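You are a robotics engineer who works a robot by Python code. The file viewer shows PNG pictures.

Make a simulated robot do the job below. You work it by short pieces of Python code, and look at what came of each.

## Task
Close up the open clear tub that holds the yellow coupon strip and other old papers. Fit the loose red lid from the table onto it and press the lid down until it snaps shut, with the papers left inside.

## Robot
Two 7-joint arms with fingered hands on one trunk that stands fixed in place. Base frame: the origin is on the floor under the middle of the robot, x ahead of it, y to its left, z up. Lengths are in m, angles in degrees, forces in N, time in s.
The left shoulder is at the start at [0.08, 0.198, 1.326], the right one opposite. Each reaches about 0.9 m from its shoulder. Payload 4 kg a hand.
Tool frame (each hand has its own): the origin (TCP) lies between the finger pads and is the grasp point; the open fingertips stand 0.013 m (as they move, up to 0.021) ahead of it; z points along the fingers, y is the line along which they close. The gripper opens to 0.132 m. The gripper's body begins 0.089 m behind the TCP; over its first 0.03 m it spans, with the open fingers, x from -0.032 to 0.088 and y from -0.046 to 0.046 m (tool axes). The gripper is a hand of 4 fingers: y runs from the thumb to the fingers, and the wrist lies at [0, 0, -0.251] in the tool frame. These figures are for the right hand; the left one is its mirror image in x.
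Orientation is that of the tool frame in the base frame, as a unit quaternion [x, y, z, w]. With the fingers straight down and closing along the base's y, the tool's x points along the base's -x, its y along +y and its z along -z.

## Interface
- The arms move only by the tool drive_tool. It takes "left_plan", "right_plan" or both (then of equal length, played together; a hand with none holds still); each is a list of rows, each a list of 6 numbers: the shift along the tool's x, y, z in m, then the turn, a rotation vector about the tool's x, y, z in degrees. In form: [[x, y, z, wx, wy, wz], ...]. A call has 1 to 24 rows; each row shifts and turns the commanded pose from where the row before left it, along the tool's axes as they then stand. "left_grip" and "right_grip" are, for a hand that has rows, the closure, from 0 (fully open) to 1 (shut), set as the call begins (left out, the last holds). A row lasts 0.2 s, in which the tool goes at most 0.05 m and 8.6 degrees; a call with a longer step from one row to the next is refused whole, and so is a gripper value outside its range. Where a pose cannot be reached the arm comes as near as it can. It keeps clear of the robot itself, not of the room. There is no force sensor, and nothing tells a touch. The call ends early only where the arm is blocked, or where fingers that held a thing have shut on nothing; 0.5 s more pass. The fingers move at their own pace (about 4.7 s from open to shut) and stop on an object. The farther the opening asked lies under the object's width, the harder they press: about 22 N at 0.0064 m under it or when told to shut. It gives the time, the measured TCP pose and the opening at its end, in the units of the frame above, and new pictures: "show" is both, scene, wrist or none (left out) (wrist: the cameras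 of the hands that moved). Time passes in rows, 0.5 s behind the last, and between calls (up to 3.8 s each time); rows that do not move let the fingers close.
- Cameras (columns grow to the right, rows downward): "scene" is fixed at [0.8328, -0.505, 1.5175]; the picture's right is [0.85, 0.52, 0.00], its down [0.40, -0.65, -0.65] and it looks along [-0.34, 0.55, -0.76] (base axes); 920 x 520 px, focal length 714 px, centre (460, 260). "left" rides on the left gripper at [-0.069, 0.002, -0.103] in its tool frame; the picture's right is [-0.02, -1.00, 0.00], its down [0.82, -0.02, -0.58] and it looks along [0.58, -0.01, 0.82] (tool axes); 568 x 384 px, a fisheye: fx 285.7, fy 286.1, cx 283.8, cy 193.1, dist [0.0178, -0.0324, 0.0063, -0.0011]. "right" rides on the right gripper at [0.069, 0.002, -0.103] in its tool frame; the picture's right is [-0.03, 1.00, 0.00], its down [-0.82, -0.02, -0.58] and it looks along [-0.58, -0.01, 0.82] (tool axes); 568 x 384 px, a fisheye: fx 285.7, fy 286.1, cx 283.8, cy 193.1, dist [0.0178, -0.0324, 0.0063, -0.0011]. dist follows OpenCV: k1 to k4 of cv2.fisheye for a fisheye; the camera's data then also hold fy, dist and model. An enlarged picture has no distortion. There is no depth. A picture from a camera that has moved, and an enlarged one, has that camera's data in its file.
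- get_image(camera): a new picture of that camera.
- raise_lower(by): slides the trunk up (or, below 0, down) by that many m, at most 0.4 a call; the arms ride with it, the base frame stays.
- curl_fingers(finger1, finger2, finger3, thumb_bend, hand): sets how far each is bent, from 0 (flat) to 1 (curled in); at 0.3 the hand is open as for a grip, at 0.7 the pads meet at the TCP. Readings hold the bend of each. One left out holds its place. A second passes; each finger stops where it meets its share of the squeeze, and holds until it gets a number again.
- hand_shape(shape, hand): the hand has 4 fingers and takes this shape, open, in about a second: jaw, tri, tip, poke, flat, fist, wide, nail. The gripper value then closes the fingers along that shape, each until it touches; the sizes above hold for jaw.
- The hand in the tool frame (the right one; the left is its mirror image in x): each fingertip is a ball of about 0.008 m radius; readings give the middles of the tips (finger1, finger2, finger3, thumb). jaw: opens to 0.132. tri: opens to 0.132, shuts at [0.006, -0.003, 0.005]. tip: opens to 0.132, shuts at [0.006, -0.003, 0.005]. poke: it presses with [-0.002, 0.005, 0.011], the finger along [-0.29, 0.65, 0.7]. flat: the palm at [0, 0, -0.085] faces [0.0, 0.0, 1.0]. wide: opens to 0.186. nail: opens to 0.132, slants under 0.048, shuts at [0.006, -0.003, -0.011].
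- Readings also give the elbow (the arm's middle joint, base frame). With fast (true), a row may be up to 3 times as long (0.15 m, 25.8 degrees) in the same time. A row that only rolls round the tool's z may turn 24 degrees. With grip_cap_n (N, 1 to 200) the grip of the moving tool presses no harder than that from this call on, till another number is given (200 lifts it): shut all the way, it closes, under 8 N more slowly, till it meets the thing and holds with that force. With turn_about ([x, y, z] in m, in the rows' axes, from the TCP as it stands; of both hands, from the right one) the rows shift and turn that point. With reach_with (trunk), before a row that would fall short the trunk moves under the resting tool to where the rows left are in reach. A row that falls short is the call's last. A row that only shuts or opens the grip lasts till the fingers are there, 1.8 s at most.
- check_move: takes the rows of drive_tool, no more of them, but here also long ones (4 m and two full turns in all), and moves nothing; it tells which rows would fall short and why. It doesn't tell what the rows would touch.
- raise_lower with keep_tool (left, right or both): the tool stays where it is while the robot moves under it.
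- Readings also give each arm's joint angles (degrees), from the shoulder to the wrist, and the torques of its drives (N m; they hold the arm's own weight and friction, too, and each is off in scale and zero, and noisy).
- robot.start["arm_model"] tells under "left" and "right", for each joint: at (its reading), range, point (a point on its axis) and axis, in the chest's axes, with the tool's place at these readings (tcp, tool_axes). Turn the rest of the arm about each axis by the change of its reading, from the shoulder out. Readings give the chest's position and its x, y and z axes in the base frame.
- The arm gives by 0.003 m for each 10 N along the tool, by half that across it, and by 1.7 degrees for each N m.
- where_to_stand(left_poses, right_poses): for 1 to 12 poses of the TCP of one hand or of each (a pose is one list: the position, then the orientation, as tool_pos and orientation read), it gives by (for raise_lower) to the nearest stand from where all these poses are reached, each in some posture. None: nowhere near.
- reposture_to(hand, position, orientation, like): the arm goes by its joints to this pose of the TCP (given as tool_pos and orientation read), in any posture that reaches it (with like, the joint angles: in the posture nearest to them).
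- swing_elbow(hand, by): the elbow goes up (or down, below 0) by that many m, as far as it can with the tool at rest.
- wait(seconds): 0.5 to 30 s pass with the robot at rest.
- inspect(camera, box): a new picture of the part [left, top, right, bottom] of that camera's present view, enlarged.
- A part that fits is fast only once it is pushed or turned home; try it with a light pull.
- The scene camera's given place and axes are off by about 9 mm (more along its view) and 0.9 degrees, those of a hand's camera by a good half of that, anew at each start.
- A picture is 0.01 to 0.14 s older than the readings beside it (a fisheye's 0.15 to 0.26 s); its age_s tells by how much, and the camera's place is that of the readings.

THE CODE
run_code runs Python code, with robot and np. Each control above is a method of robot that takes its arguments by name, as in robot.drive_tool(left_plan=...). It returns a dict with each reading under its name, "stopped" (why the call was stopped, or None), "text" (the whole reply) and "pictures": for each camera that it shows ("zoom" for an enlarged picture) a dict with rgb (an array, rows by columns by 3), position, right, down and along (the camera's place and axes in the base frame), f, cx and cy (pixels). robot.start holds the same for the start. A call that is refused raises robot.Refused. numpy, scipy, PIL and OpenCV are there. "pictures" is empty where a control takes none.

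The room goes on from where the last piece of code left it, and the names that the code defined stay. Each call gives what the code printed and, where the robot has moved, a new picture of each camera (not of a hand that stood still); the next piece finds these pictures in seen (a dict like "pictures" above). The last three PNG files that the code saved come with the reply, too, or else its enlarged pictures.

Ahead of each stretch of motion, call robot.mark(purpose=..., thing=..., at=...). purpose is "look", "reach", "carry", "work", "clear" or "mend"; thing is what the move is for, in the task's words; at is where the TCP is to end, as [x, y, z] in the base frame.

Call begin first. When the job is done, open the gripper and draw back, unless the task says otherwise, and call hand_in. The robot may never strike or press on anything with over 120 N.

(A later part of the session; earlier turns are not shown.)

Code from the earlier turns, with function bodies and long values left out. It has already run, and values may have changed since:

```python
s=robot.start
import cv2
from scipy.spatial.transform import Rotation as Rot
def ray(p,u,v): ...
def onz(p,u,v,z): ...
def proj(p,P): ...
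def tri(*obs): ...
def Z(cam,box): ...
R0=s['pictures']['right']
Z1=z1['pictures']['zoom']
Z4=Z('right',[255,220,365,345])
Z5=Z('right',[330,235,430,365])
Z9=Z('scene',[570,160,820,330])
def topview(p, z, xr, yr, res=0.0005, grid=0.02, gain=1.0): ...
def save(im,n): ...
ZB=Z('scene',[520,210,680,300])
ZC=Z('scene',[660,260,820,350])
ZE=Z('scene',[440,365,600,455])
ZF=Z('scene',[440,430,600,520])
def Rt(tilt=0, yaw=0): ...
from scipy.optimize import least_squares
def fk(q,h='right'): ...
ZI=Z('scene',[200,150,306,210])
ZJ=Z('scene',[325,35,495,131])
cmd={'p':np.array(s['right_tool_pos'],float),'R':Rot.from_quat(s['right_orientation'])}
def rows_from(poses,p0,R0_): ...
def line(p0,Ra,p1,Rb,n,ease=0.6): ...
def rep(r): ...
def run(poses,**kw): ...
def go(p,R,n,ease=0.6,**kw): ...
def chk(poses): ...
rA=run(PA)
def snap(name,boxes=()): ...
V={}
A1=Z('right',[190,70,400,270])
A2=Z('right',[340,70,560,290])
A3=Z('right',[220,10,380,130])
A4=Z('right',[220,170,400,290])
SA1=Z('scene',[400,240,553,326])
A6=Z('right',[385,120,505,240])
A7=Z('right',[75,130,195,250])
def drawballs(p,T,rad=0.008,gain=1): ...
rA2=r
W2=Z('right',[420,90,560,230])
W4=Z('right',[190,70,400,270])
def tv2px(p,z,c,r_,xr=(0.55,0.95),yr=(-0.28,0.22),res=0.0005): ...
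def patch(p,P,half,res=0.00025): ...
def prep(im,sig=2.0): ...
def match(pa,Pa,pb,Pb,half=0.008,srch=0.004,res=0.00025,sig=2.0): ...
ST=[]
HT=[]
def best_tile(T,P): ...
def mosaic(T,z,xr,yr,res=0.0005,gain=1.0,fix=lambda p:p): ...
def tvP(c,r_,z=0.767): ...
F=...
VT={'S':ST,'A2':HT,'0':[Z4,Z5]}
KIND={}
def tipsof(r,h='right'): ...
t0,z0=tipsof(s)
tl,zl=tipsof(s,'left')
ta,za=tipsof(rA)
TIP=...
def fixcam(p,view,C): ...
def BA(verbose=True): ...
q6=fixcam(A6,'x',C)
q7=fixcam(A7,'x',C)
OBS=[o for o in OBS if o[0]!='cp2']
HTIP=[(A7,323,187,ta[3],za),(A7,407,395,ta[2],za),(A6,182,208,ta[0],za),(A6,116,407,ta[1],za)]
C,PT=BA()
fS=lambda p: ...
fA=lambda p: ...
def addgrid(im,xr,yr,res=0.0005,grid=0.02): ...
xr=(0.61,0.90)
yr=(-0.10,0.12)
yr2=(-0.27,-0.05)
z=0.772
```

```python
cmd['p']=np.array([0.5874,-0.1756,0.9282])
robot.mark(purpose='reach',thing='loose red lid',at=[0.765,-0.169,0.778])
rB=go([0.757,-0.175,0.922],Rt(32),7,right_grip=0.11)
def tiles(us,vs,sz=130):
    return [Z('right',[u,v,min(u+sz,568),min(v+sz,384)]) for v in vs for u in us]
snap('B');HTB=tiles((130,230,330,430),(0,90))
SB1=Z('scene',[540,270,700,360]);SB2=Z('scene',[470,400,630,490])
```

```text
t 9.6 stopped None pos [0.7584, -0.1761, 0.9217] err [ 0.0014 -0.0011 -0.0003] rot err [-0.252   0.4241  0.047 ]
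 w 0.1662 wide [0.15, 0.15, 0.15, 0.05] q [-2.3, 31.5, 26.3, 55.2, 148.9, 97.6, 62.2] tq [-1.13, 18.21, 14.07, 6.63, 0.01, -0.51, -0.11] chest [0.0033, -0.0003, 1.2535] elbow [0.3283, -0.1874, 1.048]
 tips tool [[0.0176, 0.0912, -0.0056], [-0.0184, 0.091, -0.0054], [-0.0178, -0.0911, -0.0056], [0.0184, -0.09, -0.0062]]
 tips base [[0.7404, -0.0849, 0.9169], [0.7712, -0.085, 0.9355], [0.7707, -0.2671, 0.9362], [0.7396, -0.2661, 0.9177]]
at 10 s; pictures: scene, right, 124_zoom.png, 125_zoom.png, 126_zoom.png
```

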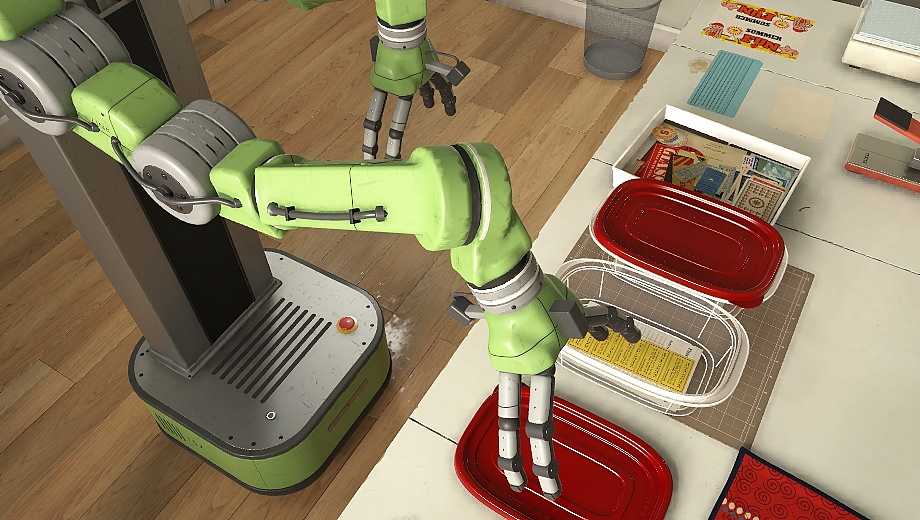

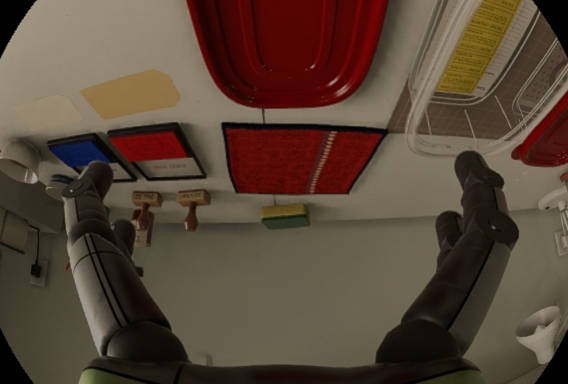

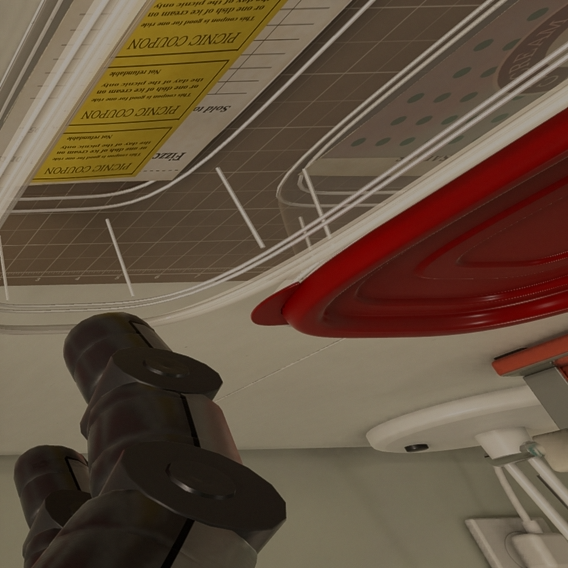

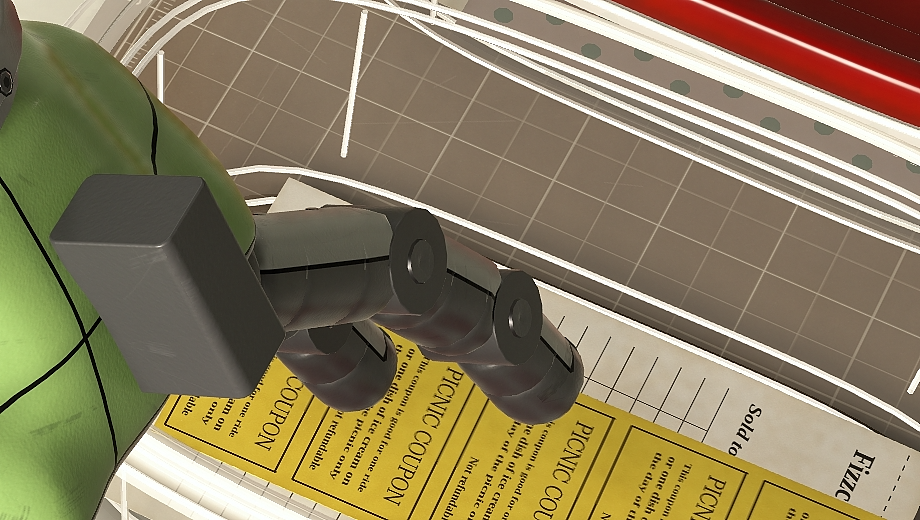

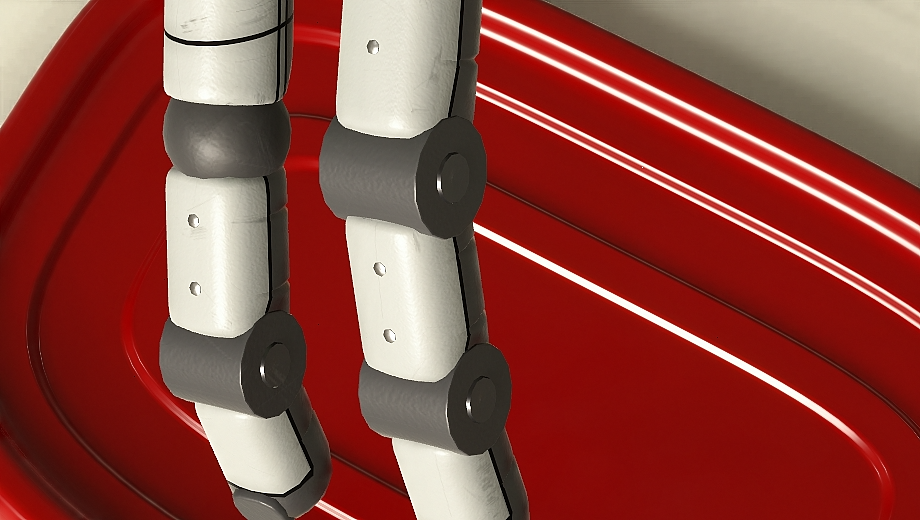

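```python
def autoobs(view,T,names,ref='S',half=0.004,srch=0.003,thr=0.7):
    for n in names:
        P=PT[n];Tf=[fixcam(p,view,C) for p in T];pf,d=best_tile(Tf,P)
        if d<20: continue
        p=T[[i for i,q in enumerate(Tf) if q is pf][0]]
        o=[o for o in OBS if o[0]==n and o[1]==ref][0];q=fixcam(o[2],ref,C);Pr=onz(q,o[3],o[4],P[2])
        Q,sc=match(q,Pr,pf,P,half=half,srch=srch)
        print(view,n,((Q-P)*1000)[:2].round(2),round(float(sc),2))
        if sc>thr and np.abs(Q-P).max()<srch*0.9: OBS.append((n,view,p,*proj(pf,Q)[0],0.0004))
autoobs('B',HTB,['sp1','cp1','pp1','f3','f4'])
tb,zb=tipsof(rB)
save(drawballs(fixcam(SB1,'S',C),tb),'a.png')
xr3=(0.68,0.96);yr3=(-0.30,0.12)
save(np.vstack([mosaic(HTB,0.760,xr3,yr3,gain=1.5,fix=lambda p:fixcam(p,'B',C)),mosaic(HT,0.760,xr3,yr3,gain=1.5,fix=fA)]),'b.png')
print(proj(fixcam(HTB[-1],'B',C),[PT['rib1'],PT['rib2']]))
```

```text
B sp1 [-1.49 -3.  ] 0.54
B cp1 [-3.  3.] 0.42
B pp1 [ 3.   -2.01] 0.77
B f3 [ 2.39 -1.39] 0.4
B f4 [-1.12 -1.51] 0.45
[[116.9819 210.1623]
 [233.3953 155.5379]]
at 10 s; pictures: a.png, b.png
```

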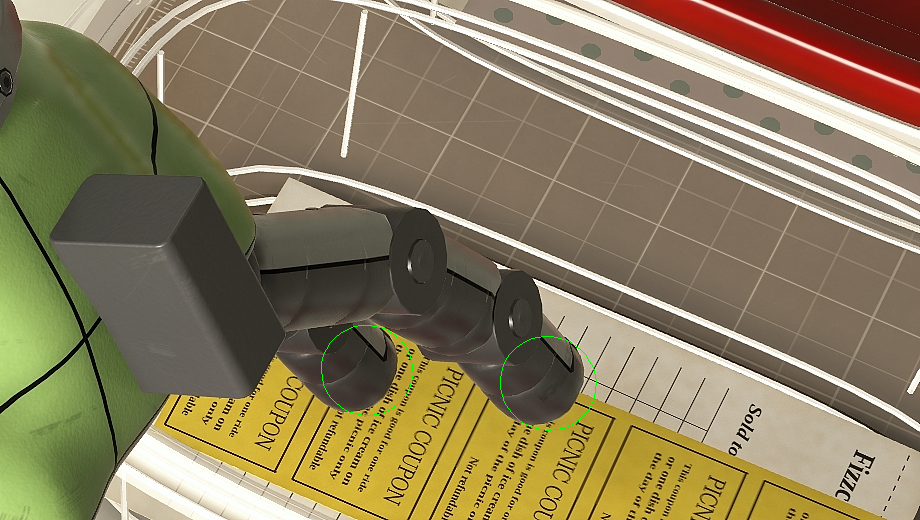

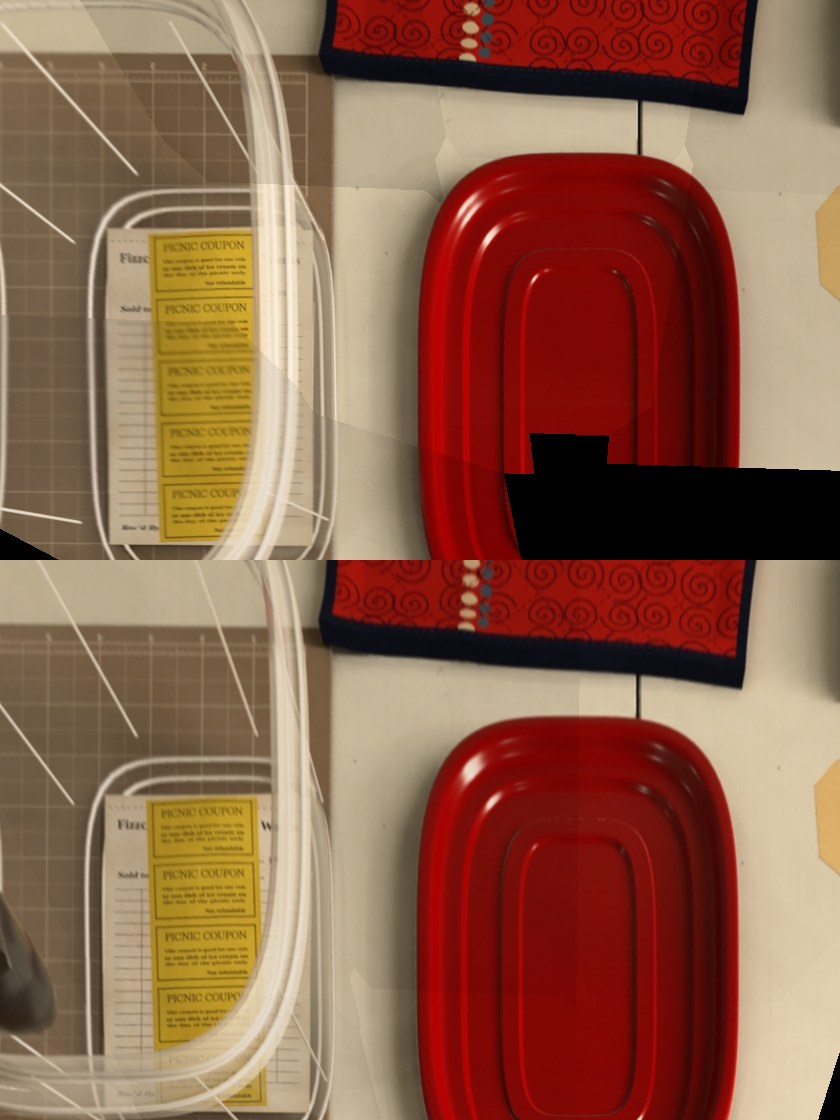

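```python
old=V['B'];snap('B');print({a:b for a,b in old.items() if a in('position','along','right')},{a:b for a,b in V['B'].items() if a in('position','along','right')})
HTB0=HTB;HTB=tiles((130,230,330,430),(0,90));SB1=Z('scene',[540,270,700,360])
save(drawballs(fixcam(SB1,'S',C),tb),'a.png')
save(np.vstack([mosaic(HTB,0.760,xr3,yr3,gain=1.5,fix=lambda p:fixcam(p,'B',C)),mosaic([A1,A2,A3,A4],0.760,xr3,yr3,gain=1.5,fix=lambda p:fixcam(p,'x',C))]),'b.png')
```

```text
{'position': array([ 0.6463, -0.1747,  0.9717]), 'right': array([0.0226, 0.9996, 0.0118]), 'along': array([ 0.9193, -0.0161, -0.3932])} {'position': array([ 0.6463, -0.1747,  0.9717]), 'right': array([0.0226, 0.9996, 0.0118]), 'along': array([ 0.9193, -0.0161, -0.3932])}
at 10 s; pictures: a.png, b.png
```

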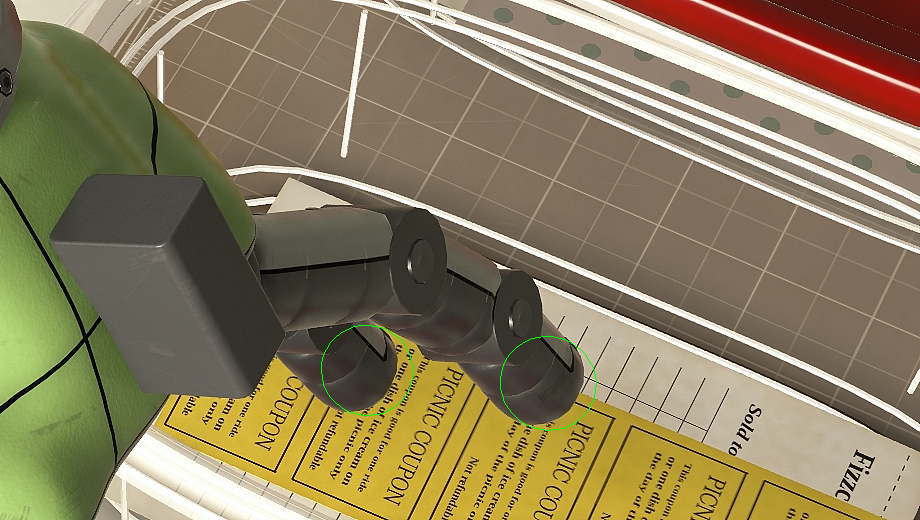

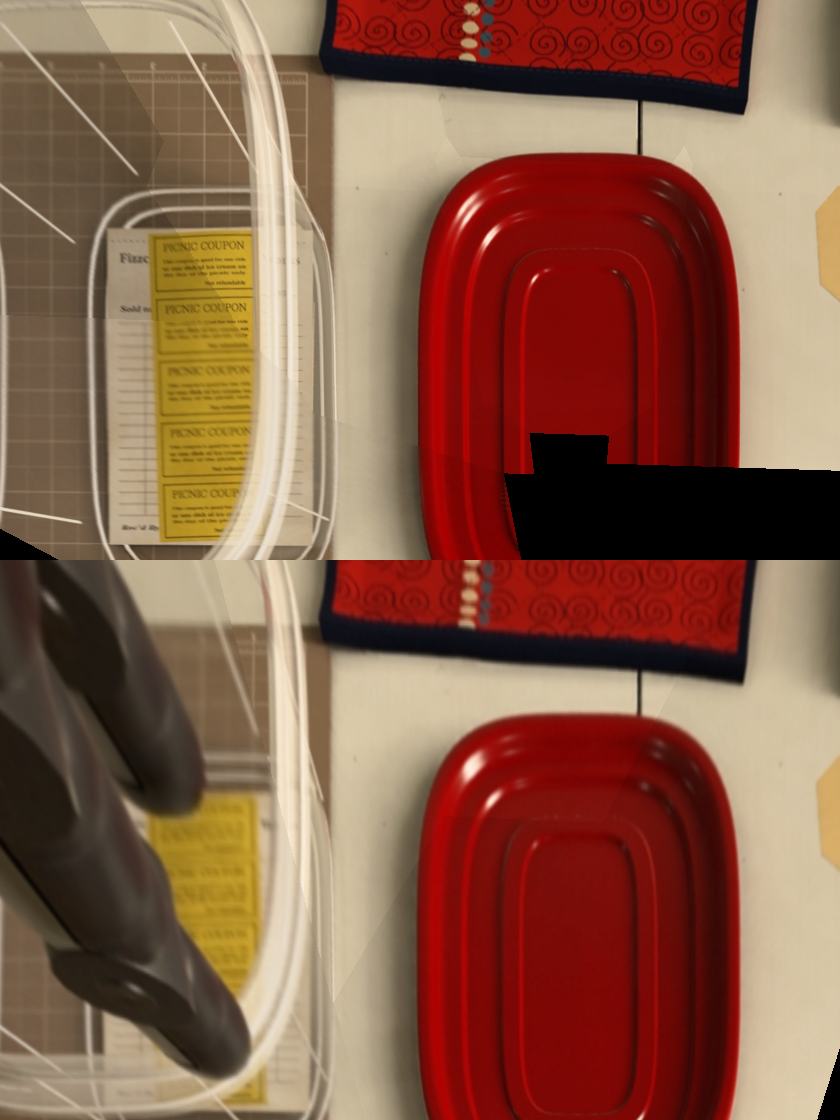

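```python
def addobs(n,view,T,c,r_,z=0.760,xr=xr3,yr=yr3,res=0.0005,sg=0.0005):
    P=np.array([xr[1]-r_*res,yr[1]-c*res,z]);Tf=[fixcam(p,view,C) for p in T];pf,d=best_tile(Tf,P)
    p=T[[i for i,q in enumerate(Tf) if q is pf][0]];OBS.append((n,view,p,*proj(pf,P)[0],sg))
for n in('sp2','sp3','sp4'):KIND[n]='t'
for n,q in dict(sp1=(357,187),sp2=(780,194),sp3=(743,290),sp4=(386,254),rib1=(137,174),rib2=(75,242),cp1=(152,236),pp1=(108,228),f3=(153,66),f4=(102,66)).items(): addobs(n,'B',HTB,*q)
for n,q in dict(sp2=(779,208),sp3=(742,302),sp4=(384,266)).items(): addobs(n,'A2',HT,*q)
for n,q in dict(sp1=(355,199),sp2=(780,204),sp3=(743,299)).items(): addobs(n,'A',[A1,A4],*q)
TIP+=[(SB1,352,368,tb[0],zb,'B'),(SB1,538,380,tb[1],zb,'B')]
C,PT=BA()
for nm,r_,p in (('0',s,R0),('A',rA,V['A']),('A2',rA2,V['A2']),('B',rB,V['B'])):
    R=Rot.from_quat(r_['right_orientation']);print(nm,R.inv().apply(p['position']-np.array(r_['right_tool_pos'])),R.inv().apply(p['along']),R.inv().apply(p['right']))
```

```text
cost 40.001254799426135 209 111
{'S': array([-0.001 , -0.0113,  0.0065, -0.0047,  0.0086, -0.016 ]), 'H': array([ 0.0002, -0.0039, -0.0126,  0.0087,  0.0048,  0.0061]), 'zt': np.float64(0.7599482761413083), 'zm': np.float64(0.7619594820441115), 'dz': np.float64(-0.00011870708454211171), '0': array([ 0.0009, -0.    , -0.0011, -0.0029, -0.0015,  0.0011]), 'A': array([ 0.0003,  0.0001, -0.0002,  0.0001, -0.0004, -0.0002]), 'A2': array([ 0.0007,  0.0007,  0.0005,  0.0008, -0.0011, -0.0016]), 'B': array([-0.0028, -0.0003,  0.0007,  0.003 ,  0.0051,  0.0028]), 'L': array([-0.0001, -0.0002, -0.0002,  0.    , -0.    ,  0.    ])}
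sd [0.0027 0.0026 0.0027 0.003  0.0027 0.0026 0.0007 0.0008 0.001  0.0016
 0.0025 0.0022 0.0016 0.0016 0.001 ]
{'cp1': array([0.8315, 0.0422, 0.766 ]), 'f1': array([ 0.9174, -0.0067,  0.7619]), 'f3': array([0.9183, 0.0444, 0.762 ]), 'f4': array([0.9185, 0.0701, 0.762 ]), 'gc': array([ 0.6284, -0.0305,  0.762 ]), 'n1': array([ 0.6248, -0.0049,  0.762 ]), 'n6': array([0.6252, 0.1229, 0.762 ]), 'n7': array([0.6259, 0.1488, 0.7619]), 'n8': array([0.626 , 0.1748, 0.762 ]), 'pp1': array([0.8346, 0.0632, 0.7658]), 'rib1': array([0.8552, 0.0427, 0.7713]), 'rib2': array([0.8234, 0.0738, 0.7706]), 'rib3': array([0.6576, 0.04  , 0.7714]), 'sp1': array([ 0.8605, -0.0563,  0.7599]), 'sp2': array([ 0.8573, -0.2686,  0.7599]), 'sp3': array([ 0.8098, -0.2503,  0.7599]), 'sp4': array([ 0.8277, -0.0709,  0.76  ]), 'st1': array([ 0.5659, -0.1829,  0.7599]), 'st2': array([ 0.5661, -0.2579,  0.7599]), 'st4': array([ 0.5649, -0.064 ,  0.76  ]), 'st5': array([ 0.5656, -0.021 ,  0.76  ]), 'st6': array([ 0.5651, -0.0063,  0.76  ])}
[]
[-0.  -0.8 -0.8  0.5 -0.4 -0.1  0.6 -0.1  0.5 -0.  -0.   0.3 -0.2 -1.
 -1.5 -0.8  0.9  0.6  1.1 -0.7 -1.6  0.3 -1.6 -0.9]
0 [ 0.0685  0.0019 -0.1033] [-0.5766 -0.0138  0.8169] [-0.0256  0.9997 -0.0011]
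A [ 0.0681  0.0012 -0.1045] [-0.5753 -0.0132  0.8177] [-0.0235  0.9997 -0.0003]
A2 [ 0.0686  0.0019 -0.1015] [-0.5757 -0.0164  0.8174] [-0.0243  0.9997  0.0029]
B [ 0.0693  0.0013 -0.1013] [-0.5773 -0.0151  0.8164] [-0.0284  0.9995 -0.0015]
at 10 s; pictures: none, as the robot has not moved
```

```python
rC=robot.raise_lower(by=-0.10);cmd['p']=cmd['p']+[0,0,-0.10];rep(rC);print(rC['text'][-300:])
snap('C');HTC=tiles((60,160,260,360,438),(0,100))
SC1=Z('scene',[530,320,690,410]);SC2=Z('scene',[450,430,610,520])
```

```text
t 11.4 stopped None pos [0.7579, -0.179, 0.8228] err [ 0.0009 -0.004   0.0008] rot err [-0.2518  0.0935  0.047 ]
 w 0.1662 wide [0.15, 0.15, 0.15, 0.05] q [-2.2, 31.2, 26.1, 55.7, 149.1, 97.2, 62.3] tq [-1.04, 18.19, 13.33, 6.37, -0.03, -0.49, -0.11] chest [0.0031, -0.0003, 1.1542] elbow [0.3266, -0.1884, 0.9516]
 tips tool [[0.0176, 0.0912, -0.0056], [-0.0184, 0.091, -0.0054], [-0.0178, -0.0911, -0.0056], [0.0184, -0.09, -0.0062]]
 tips base [[0.7399, -0.0878, 0.8179], [0.7706, -0.0879, 0.8367], [0.7701, -0.27, 0.8374], [0.7391, -0.269, 0.8187]]
 55.7, 149.1, 97.2, 62.3]
right_joint torques: [-1.04, 18.19, 13.33, 6.37, -0.03, -0.49, -0.11]
right_elbow: [0.3266, -0.1884, 0.9516]
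trunk travel left (down, up): [-0.562, 0.278]
chest position: [0.0031, -0.0003, 1.1542]
chest axes: [[1.0, 0.0, -0.0021], [0.0, 1.0, 0.0001], [0.0021, -0.0001, 1.0]]
at 11 s; pictures: scene, right, left, 149_zoom.png, 150_zoom.png, 151_zoom.png
```

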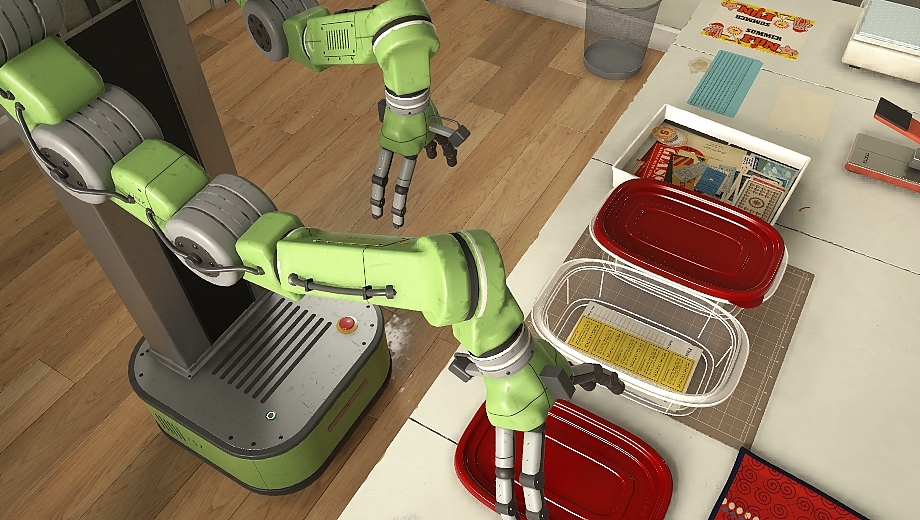

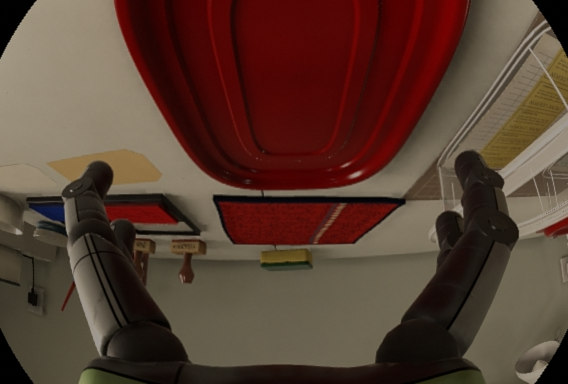

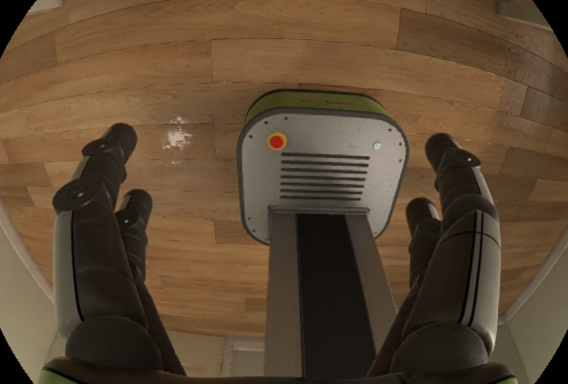

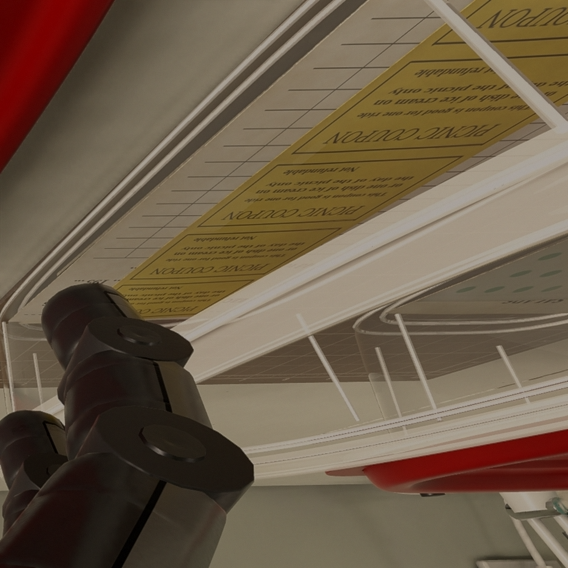

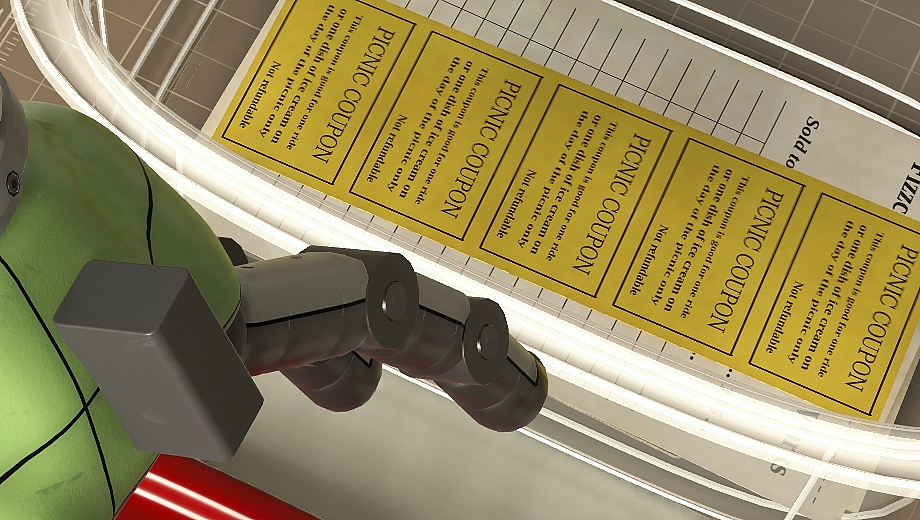

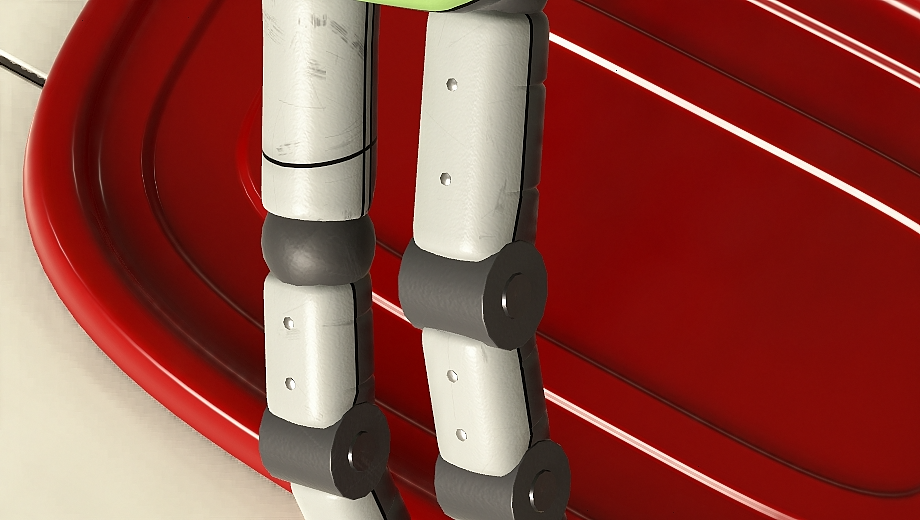

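```python
print(V['C']['position'],V['C']['along'])
save(mosaic(HTC,0.760,xr3,yr3,gain=1.5,fix=lambda p:fixcam(p,'C',C)),'b.png')
tc,zc=tipsof(rC)
save(drawballs(fixcam(SC1,'S',C),tc),'a.png')
```

```text
[ 0.643  -0.1755  0.8727] [ 0.9217 -0.015  -0.3875]
at 11 s; pictures: b.png, a.png
```

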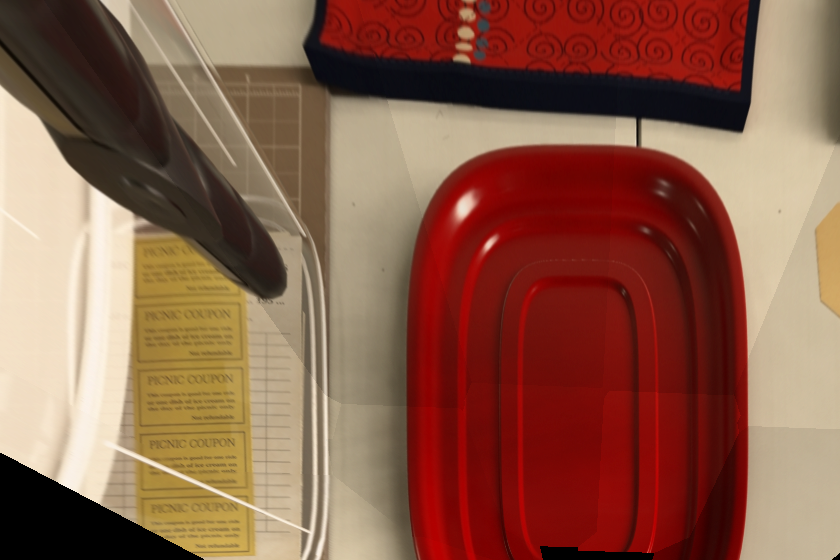

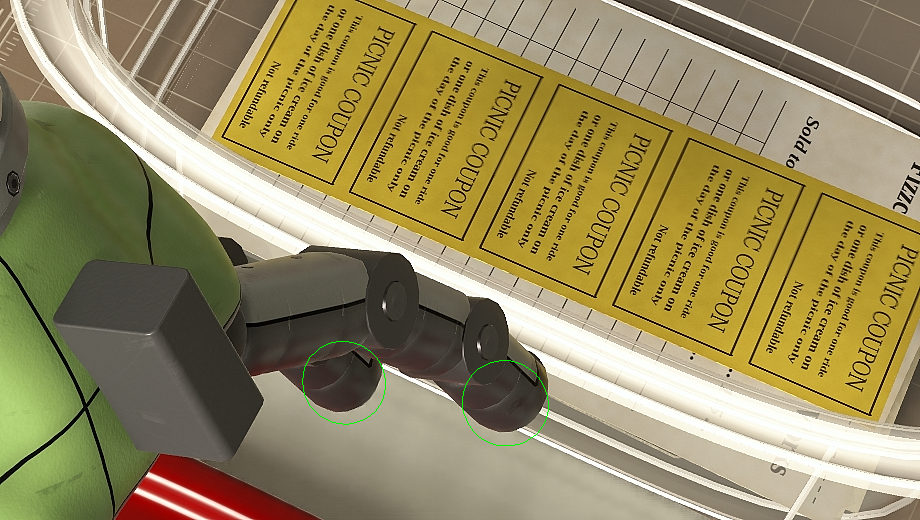

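```python
for n,q in dict(sp1=(353,204),sp2=(779,211),sp4=(383,269),rib4=(235,164)).items():
    if n!='rib4': addobs(n,'C',HTC,*q)
TIP=[t if t[5]!='B' else t[:5]+('Bt',) for t in TIP]+[(SC1,341,371,tc[0],zc,'Ct'),(SC1,505,390,tc[1],zc,'Ct')]
C,PT=BA()
from scipy.spatial import ConvexHull
def redmask(p):
    im=cv2.GaussianBlur(p['rgb'],(0,0),0.8).astype(np.float32)
    m=((im[...,0]>1.9*im[...,1])&(im[...,0]>25)).astype(np.uint8)
    return cv2.morphologyEx(m,cv2.MORPH_CLOSE,np.ones((5,5),np.uint8))
def sil(p,step=8):
    m=redmask(p);cs,_=cv2.findContours(m,cv2.RETR_EXTERNAL,cv2.CHAIN_APPROX_NONE);h,w=m.shape;out=[np.zeros((0,2))]
    for c in cs:
        if cv2.contourArea(c)<500: continue
        c=c[::step,0].astype(float);out.append(c[(c[:,0]>4)&(c[:,0]<w-5)&(c[:,1]>4)&(c[:,1]<h-5)])
    return np.vstack(out)
def se(a,b,n,N=160):
    t=np.linspace(0,2*np.pi,N,endpoint=False);r=(np.abs(np.cos(t))**n+np.abs(np.sin(t))**n)**(-1/n)
    return np.stack([a*r*np.cos(t),b*r*np.sin(t)],1)
def lidpts(sh):
    a,b,n,h,r,z0=sh;prof=[(0,z0)]+[(-r*(1-np.cos(t)),h-r+r*np.sin(t)) for t in np.radians([0,22,45,68,90])]
    return np.vstack([np.c_[se(a+d,b+d,n),np.full(160,z)] for d,z in prof])
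def place(P,pose): return Rot.from_rotvec(pose[3:]).apply(P)+pose[:3]
def sdist(q,W,uv):
    dep=(W-q['position'])@q['along'];W=W[dep>0.01];dep=dep[dep>0.01]
    U=proj(q,W);H=ConvexHull(U);D=uv@H.equations[:,:2].T+H.equations[:,2];k=D.argmax(1)
    return (D.max(1)+0.5)*dep[H.simplices[k]].mean(1)/q['f']
def gather(pics,pose,sh,gate=0.003):
    W=place(lidpts(sh),pose);out=[]
    for q in pics:
        uv=sil(q)
        if len(uv)==0: continue
        d=sdist(q,W,uv);uv=uv[np.abs(d)<gate]
        if len(uv)>3: out.append((q,uv))
    return out
def drawlid(q,pose,sh,gain=1.0,col=(0,255,0)):
    im=np.clip(q['rgb']*float(gain),0,255).astype(np.uint8).copy();W=place(lidpts(sh),pose);W=W[(W-q['position'])@q['along']>0.01];U=proj(q,W)
    cv2.polylines(im,[np.round(U[ConvexHull(U).vertices]).astype(np.int32)],True,col,1);return im
pics=[fixcam(p,'S',C) for p in [Z1,ZE,ZF]]+[fixcam(p,'A2',C) for p in HT]+[fixcam(p,'B',C) for p in HTB]+[fixcam(p,'C',C) for p in HTC]+[fixcam(Z4,'0',C)]
pose=np.array([0.750,-0.1685,C['zt'],0,0,0]);sh=np.array([0.1165,0.0775,4.0,0.012,0.004,0.0])
for gate in (0.004,0.002,0.001):
    G=gather(pics,pose,sh,gate)
    def f(x):
        W=place(lidpts(x[3:]),np.array([x[0],x[1],C['zt'],0,0,x[2]]));return np.concatenate([sdist(q,W,uv) for q,uv in G])*1000
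    so=least_squares(f,np.r_[pose[[0,1,5]],sh],x_scale=[1e-3,1e-3,1e-2,1e-3,1e-3,0.1,1e-3,1e-3,1e-3],loss='cauchy',f_scale=0.4)
    pose[[0,1,5]]=so.x[:3];sh=so.x[3:];print(pose,sh,len(so.fun),np.median(np.abs(so.fun)))
LP0=pose.copy();SH=sh.copy()
save(drawlid(pics[0],pose,sh),'a.png');save(drawlid(fixcam(W4,'A2',C),pose,sh,1.5),'b.png')
# the closed neighbour's lid
pn=np.array([0.757,0.177,0.82,0,0,0]);picsN=[fixcam(p,'S',C) for p in [Z9,ZB,ZC]]+[fixcam(p,'A2',C) for p in HT+[W2]]+[fixcam(p,'B',C) for p in HTB]+[fixcam(p,'C',C) for p in HTC]
for gate in (0.006,0.002,0.001):
    G=gather(picsN,pn,SH,gate);L=lidpts(SH)
    so=least_squares(lambda x:np.concatenate([sdist(q,place(L,np.r_[x[:3],0,0,x[3]]),uv) for q,uv in G])*1000,pn[[0,1,2,5]],x_scale=1e-3,loss='cauchy',f_scale=0.4)
    pn[[0,1,2,5]]=so.x;print('neighbour',pn,len(so.fun),np.median(np.abs(so.fun)))
save(drawlid(picsN[0],pn,SH),'c.png')
```

```text
cost 36.481848858228545 237 129
{'S': array([ 0.0034, -0.0099,  0.0081, -0.0084,  0.0122, -0.0144]), 'H': array([ 0.0003, -0.0043, -0.0112,  0.0072,  0.0023,  0.0056]), 'zt': np.float64(0.7592126255885828), 'zm': np.float64(0.7612027688103699), 'dz': np.float64(-4.787888809434335e-05), '0': array([ 0.0006,  0.    , -0.0011, -0.0019, -0.0013,  0.001 ]), 'A': array([ 0.0007, -0.0001, -0.0006,  0.0003,  0.0004, -0.0006]), 'A2': array([-0.0002,  0.0003,  0.001 ,  0.0013, -0.0004, -0.0012]), 'B': array([-0.0051,  0.    ,  0.0009,  0.0008,  0.0026,  0.0012]), 'Bt': array([-0.0006, -0.0005, -0.0002, -0.    , -0.    ,  0.    ]), 'C': array([ 0.0014,  0.    , -0.0001, -0.0001, -0.0004, -0.0001]), 'Ct': array([-0.    ,  0.0007,  0.0005,  0.    ,  0.    , -0.    ]), 'L': array([ 0.0001, -0.0003, -0.0004,  0.    ,  0.    ,  0.    ])}
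sd [0.0026 0.0025 0.0022 0.003  0.0027 0.0024 0.0006 0.0007 0.001  0.0016
 0.0023 0.002  0.0014 0.0014 0.0009]
{'cp1': array([0.8321, 0.0412, 0.7652]), 'f1': array([ 0.9182, -0.0078,  0.7612]), 'f3': array([0.919 , 0.0432, 0.7612]), 'f4': array([0.9192, 0.0688, 0.7612]), 'gc': array([ 0.6288, -0.0314,  0.7612]), 'n1': array([ 0.6252, -0.0058,  0.7612]), 'n6': array([0.6256, 0.1217, 0.7612]), 'n7': array([0.6263, 0.1476, 0.7612]), 'n8': array([0.6265, 0.1735, 0.7612]), 'pp1': array([0.8352, 0.0621, 0.765 ]), 'rib1': array([0.8559, 0.0417, 0.7704]), 'rib2': array([0.8239, 0.0727, 0.7697]), 'rib3': array([0.6581, 0.0391, 0.7705]), 'sp1': array([ 0.8613, -0.0573,  0.7591]), 'sp2': array([ 0.8578, -0.2701,  0.7592]), 'sp3': array([ 0.8102, -0.2515,  0.7592]), 'sp4': array([ 0.8282, -0.0719,  0.7592]), 'st1': array([ 0.5661, -0.1837,  0.7592]), 'st2': array([ 0.5663, -0.2588,  0.7592]), 'st4': array([ 0.5652, -0.0648,  0.7592]), 'st5': array([ 0.566 , -0.0219,  0.7592]), 'st6': array([ 0.5655, -0.0072,  0.7592])}
[]
[ 0.  -0.8 -1.   0.3 -0.6 -0.3  0.6 -0.1  0.1 -0.3 -0.7 -0.1  1.1 -0.2
 -0.5  0.   0.4  0.1 -0.6  0.4  0.4  0.6  0.8 -0.5 -0.4  0.2 -0.5 -0.6]
[ 0.7501 -0.1692  0.7592  0.      0.      0.0051] [ 0.1168  0.0781  3.5473  0.0117  0.0034 -0.001 ] 1766 0.1529036520373882
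[ 0.7502 -0.1692  0.7592  0.      0.      0.0052] [ 0.1168  0.0781  3.5411  0.0116  0.0033 -0.001 ] 1709 0.14555744117149136
[ 0.7502 -0.1692  0.7592  0.      0.      0.0052] [ 0.1168  0.0781  3.5411  0.0116  0.0033 -0.001 ] 1671 0.14180677086236892
neighbour [ 0.7602  0.1773  0.8239  0.      0.     -0.0165] 582 0.18973873423474286
neighbour [ 0.7603  0.1772  0.824   0.      0.     -0.0176] 646 0.27483137874792374
neighbour [ 0.7603  0.1773  0.8238  0.      0.     -0.0167] 502 0.13684689387360505
at 11 s; pictures: a.png, b.png, c.png
```

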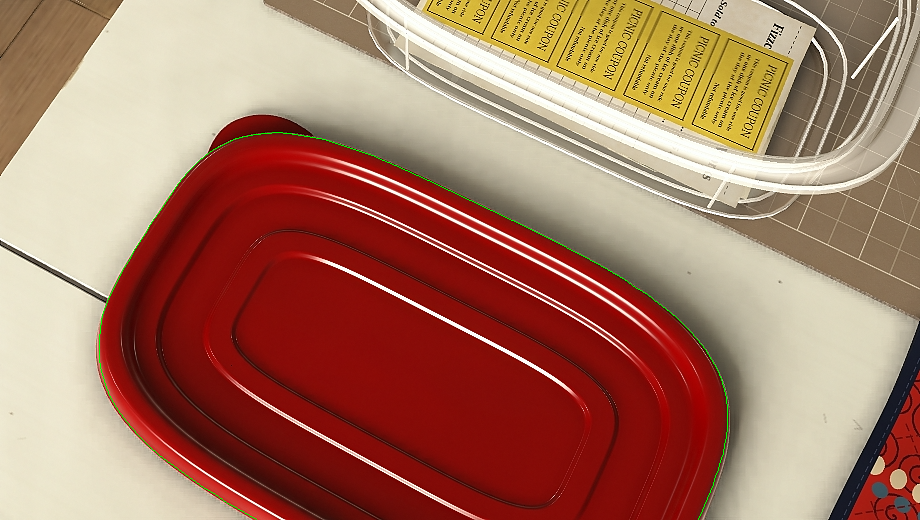

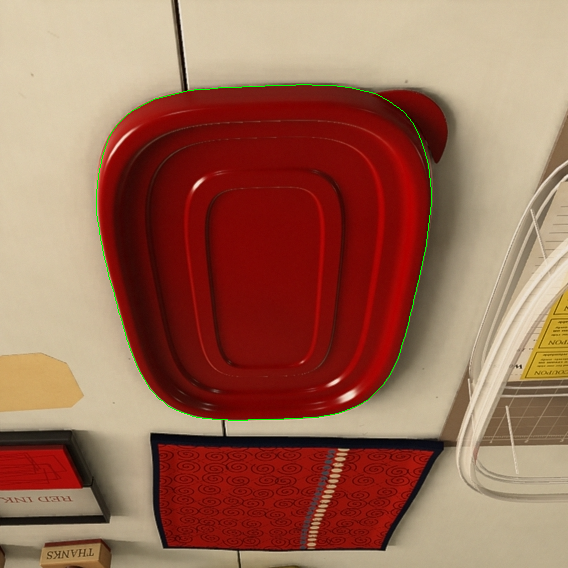

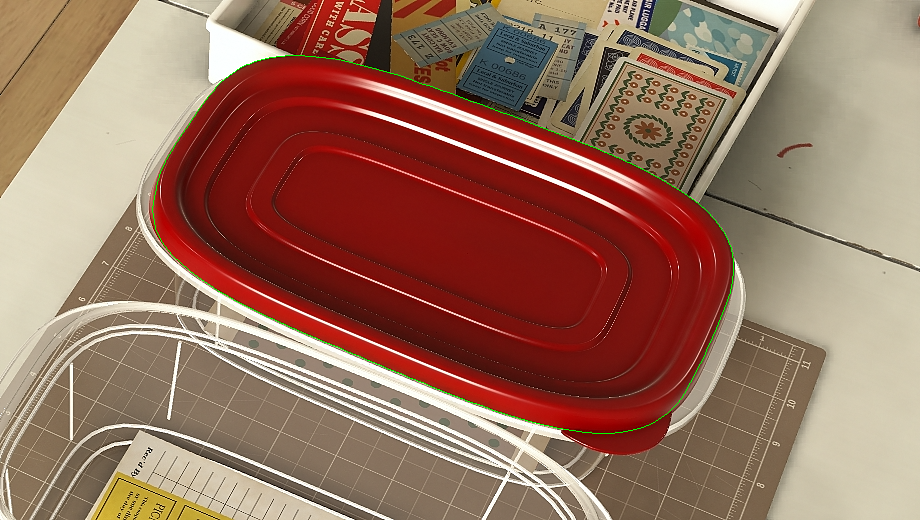

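```python
pT=np.array([0.7574,-0.1775,0.822]);RT=Rot.from_quat(rC['right_orientation'])
q=fixcam(SC1,'S',C)
for uv,xx in (((486,341),-0.028),((393,300),-0.029)):
    o,d=ray(q,*uv);o=RT.inv().apply(o-pT);d=RT.inv().apply(d);print('joint in tool',o+d*(xx-o[0])/d[0])
fS=lambda p:fixcam(p,'S',C); fA=lambda p:fixcam(p,'A2',C)
xr=(0.62,0.895);yr=(-0.08,0.11)
def ov(im,cx,cy,yaw,a,b,n,xr,yr,res,col=(255,0,0)):
    P=place(np.c_[se(a,b,n),np.zeros(160)],np.array([cx,cy,0,0,0,yaw]))
    for x,y,_ in P: cv2.circle(im,(int(round((yr[1]-y)/res)),int(round((xr[1]-x)/res))),1,col,-1)
    return im
im=mosaic(ST,0.8215,xr,yr,res=0.00025,fix=fS)
save(ov(im,0.7575,0.0135,0.005,0.125,0.081,3.54,xr,yr,0.00025),'a.png')
im=mosaic(HT,0.8215,xr,yr,res=0.00025,fix=fA,gain=1.5)
save(ov(im,0.7575,0.0135,0.005,0.125,0.081,3.54,xr,yr,0.00025),'b.png')
yrn=(0.08,0.27)
im=mosaic(ST,0.8215,xr,yrn,res=0.00025,fix=fS)
save(ov(im,pn[0],pn[1],pn[5],0.125,0.081,3.54,xr,yrn,0.00025,(0,0,255)),'c.png')
```

```text
joint in tool [-0.028   0.0838 -0.0287]
joint in tool [-0.029   0.0668 -0.0586]
at 11 s; pictures: a.png, b.png, c.png
```

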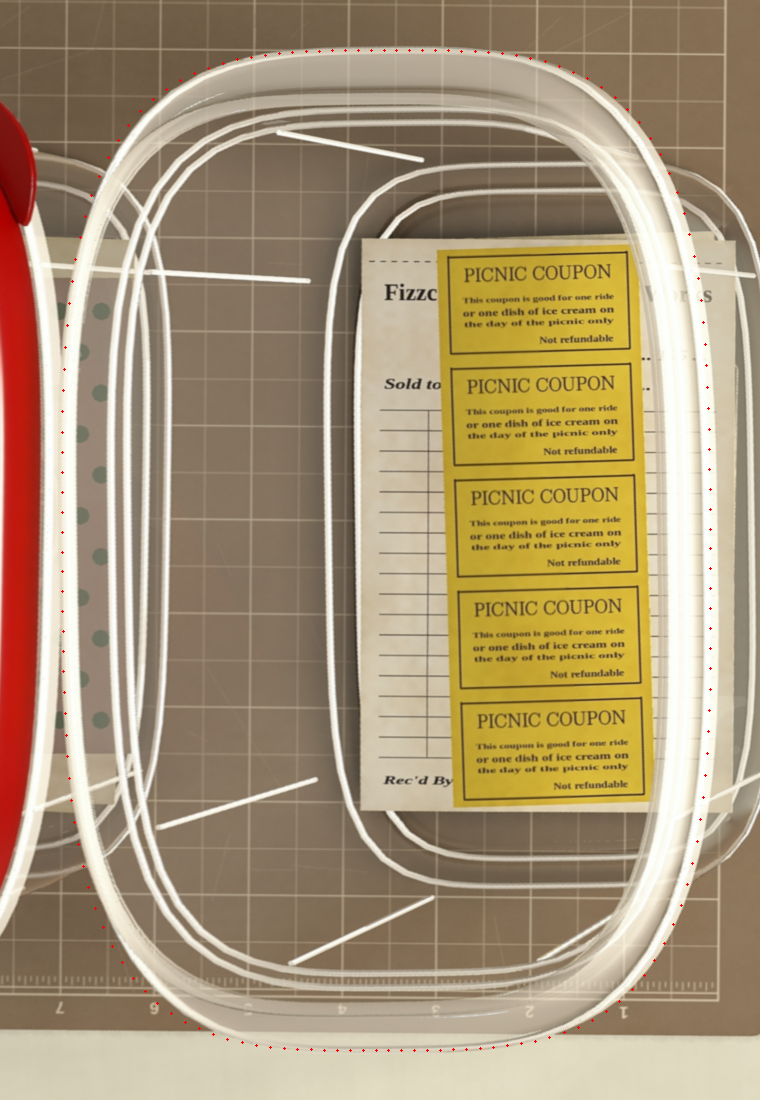

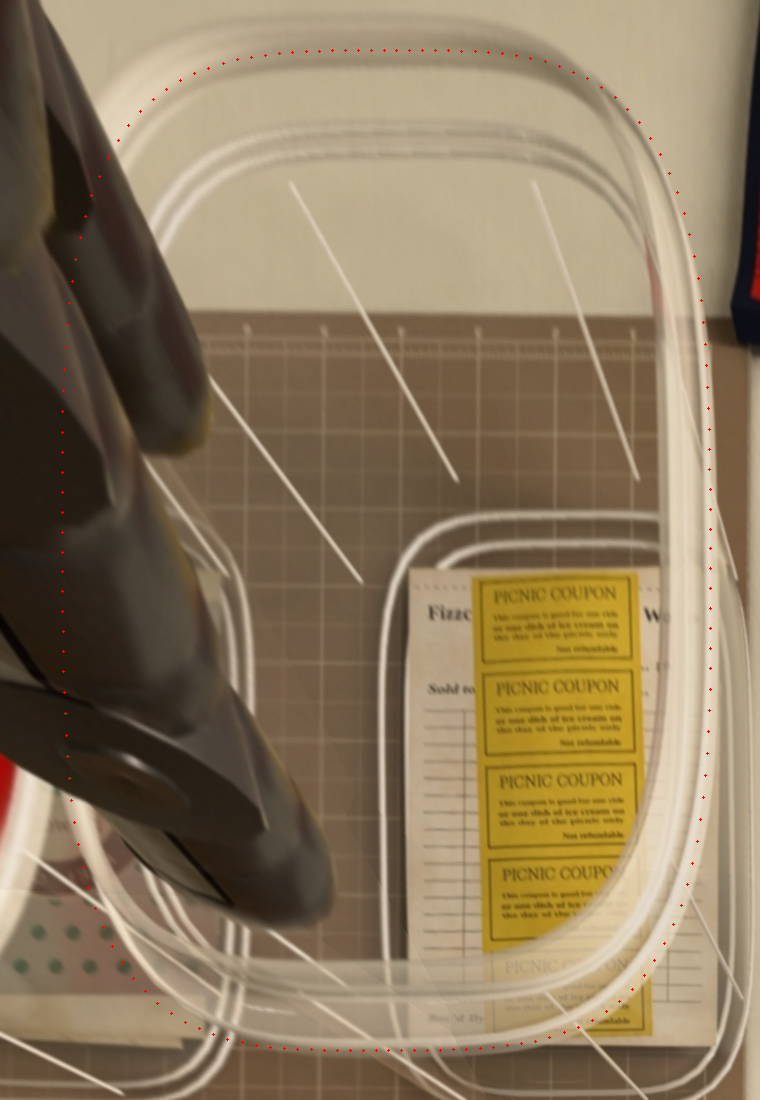

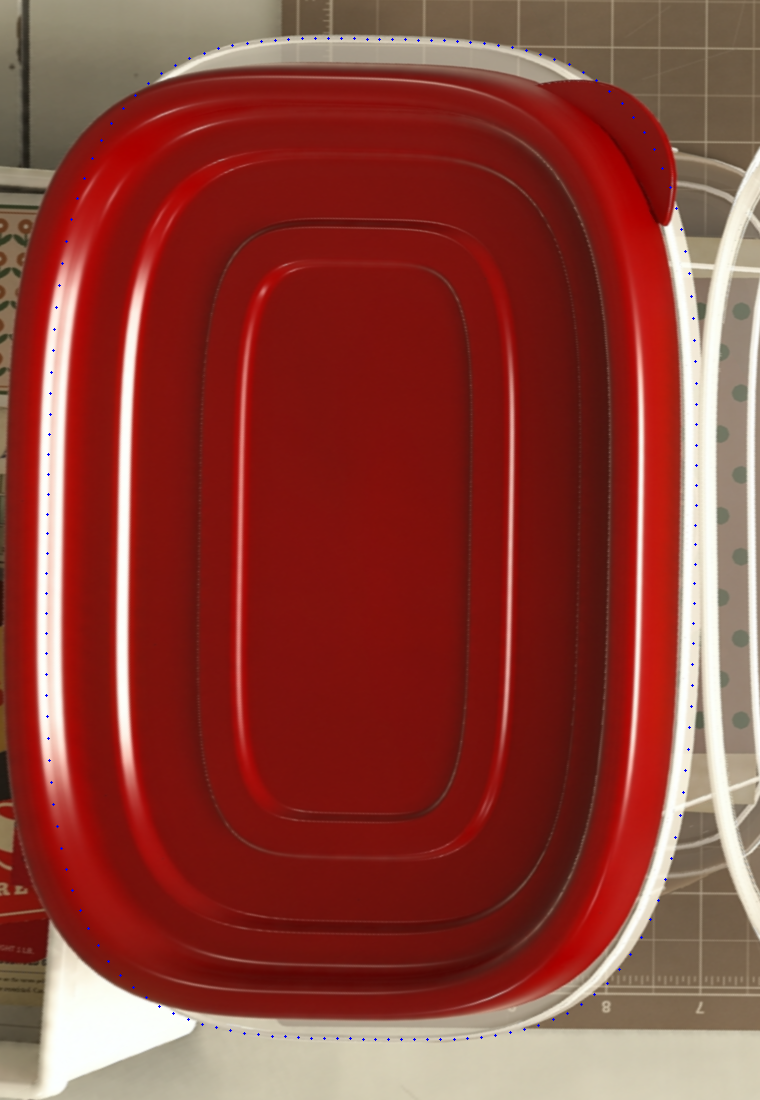

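```python
cmd['p']=np.array([0.7574,-0.1773,0.822]);cmd['R']=Rot.from_rotvec(np.radians([-0.25,0.2,0.05]))*Rt(32)
rD=go([0.7667,-0.1692,0.775],Rt(32,0.3),5)
snap('D');print(V['D']['position'],V['D']['along'])
SD1=Z('scene',[520,360,660,440])
D1=Z('right',[50,120,160,230]);D2=Z('right',[410,110,520,220])
```

```text
t 13.0 stopped None pos [0.7674, -0.1686, 0.7721] err [ 0.0007  0.0006 -0.0029] rot err [ 0.0001 -0.0482 -0.3   ]
 w 0.1662 wide [0.15, 0.15, 0.15, 0.05] q [-3.0, 33.3, 19.9, 52.1, 153.1, 86.9, 67.6] tq [-0.89, 18.44, 13.58, 6.68, -0.03, -0.5, -0.14] chest [0.0032, -0.0002, 1.1542] elbow [0.3266, -0.1848, 0.9432]
 tips tool [[0.0176, 0.0912, -0.0056], [-0.0184, 0.091, -0.0054], [-0.0178, -0.0911, -0.0056], [0.0184, -0.09, -0.0062]]
 tips base [[0.7495, -0.0774, 0.7675], [0.7801, -0.0776, 0.7864], [0.7795, -0.2597, 0.7863], [0.7485, -0.2586, 0.7676]]
[ 0.6521 -0.1667  0.8228] [ 0.9224 -0.014  -0.386 ]
at 13 s; pictures: scene, right, 155_zoom.png, 156_zoom.png, 157_zoom.png
```

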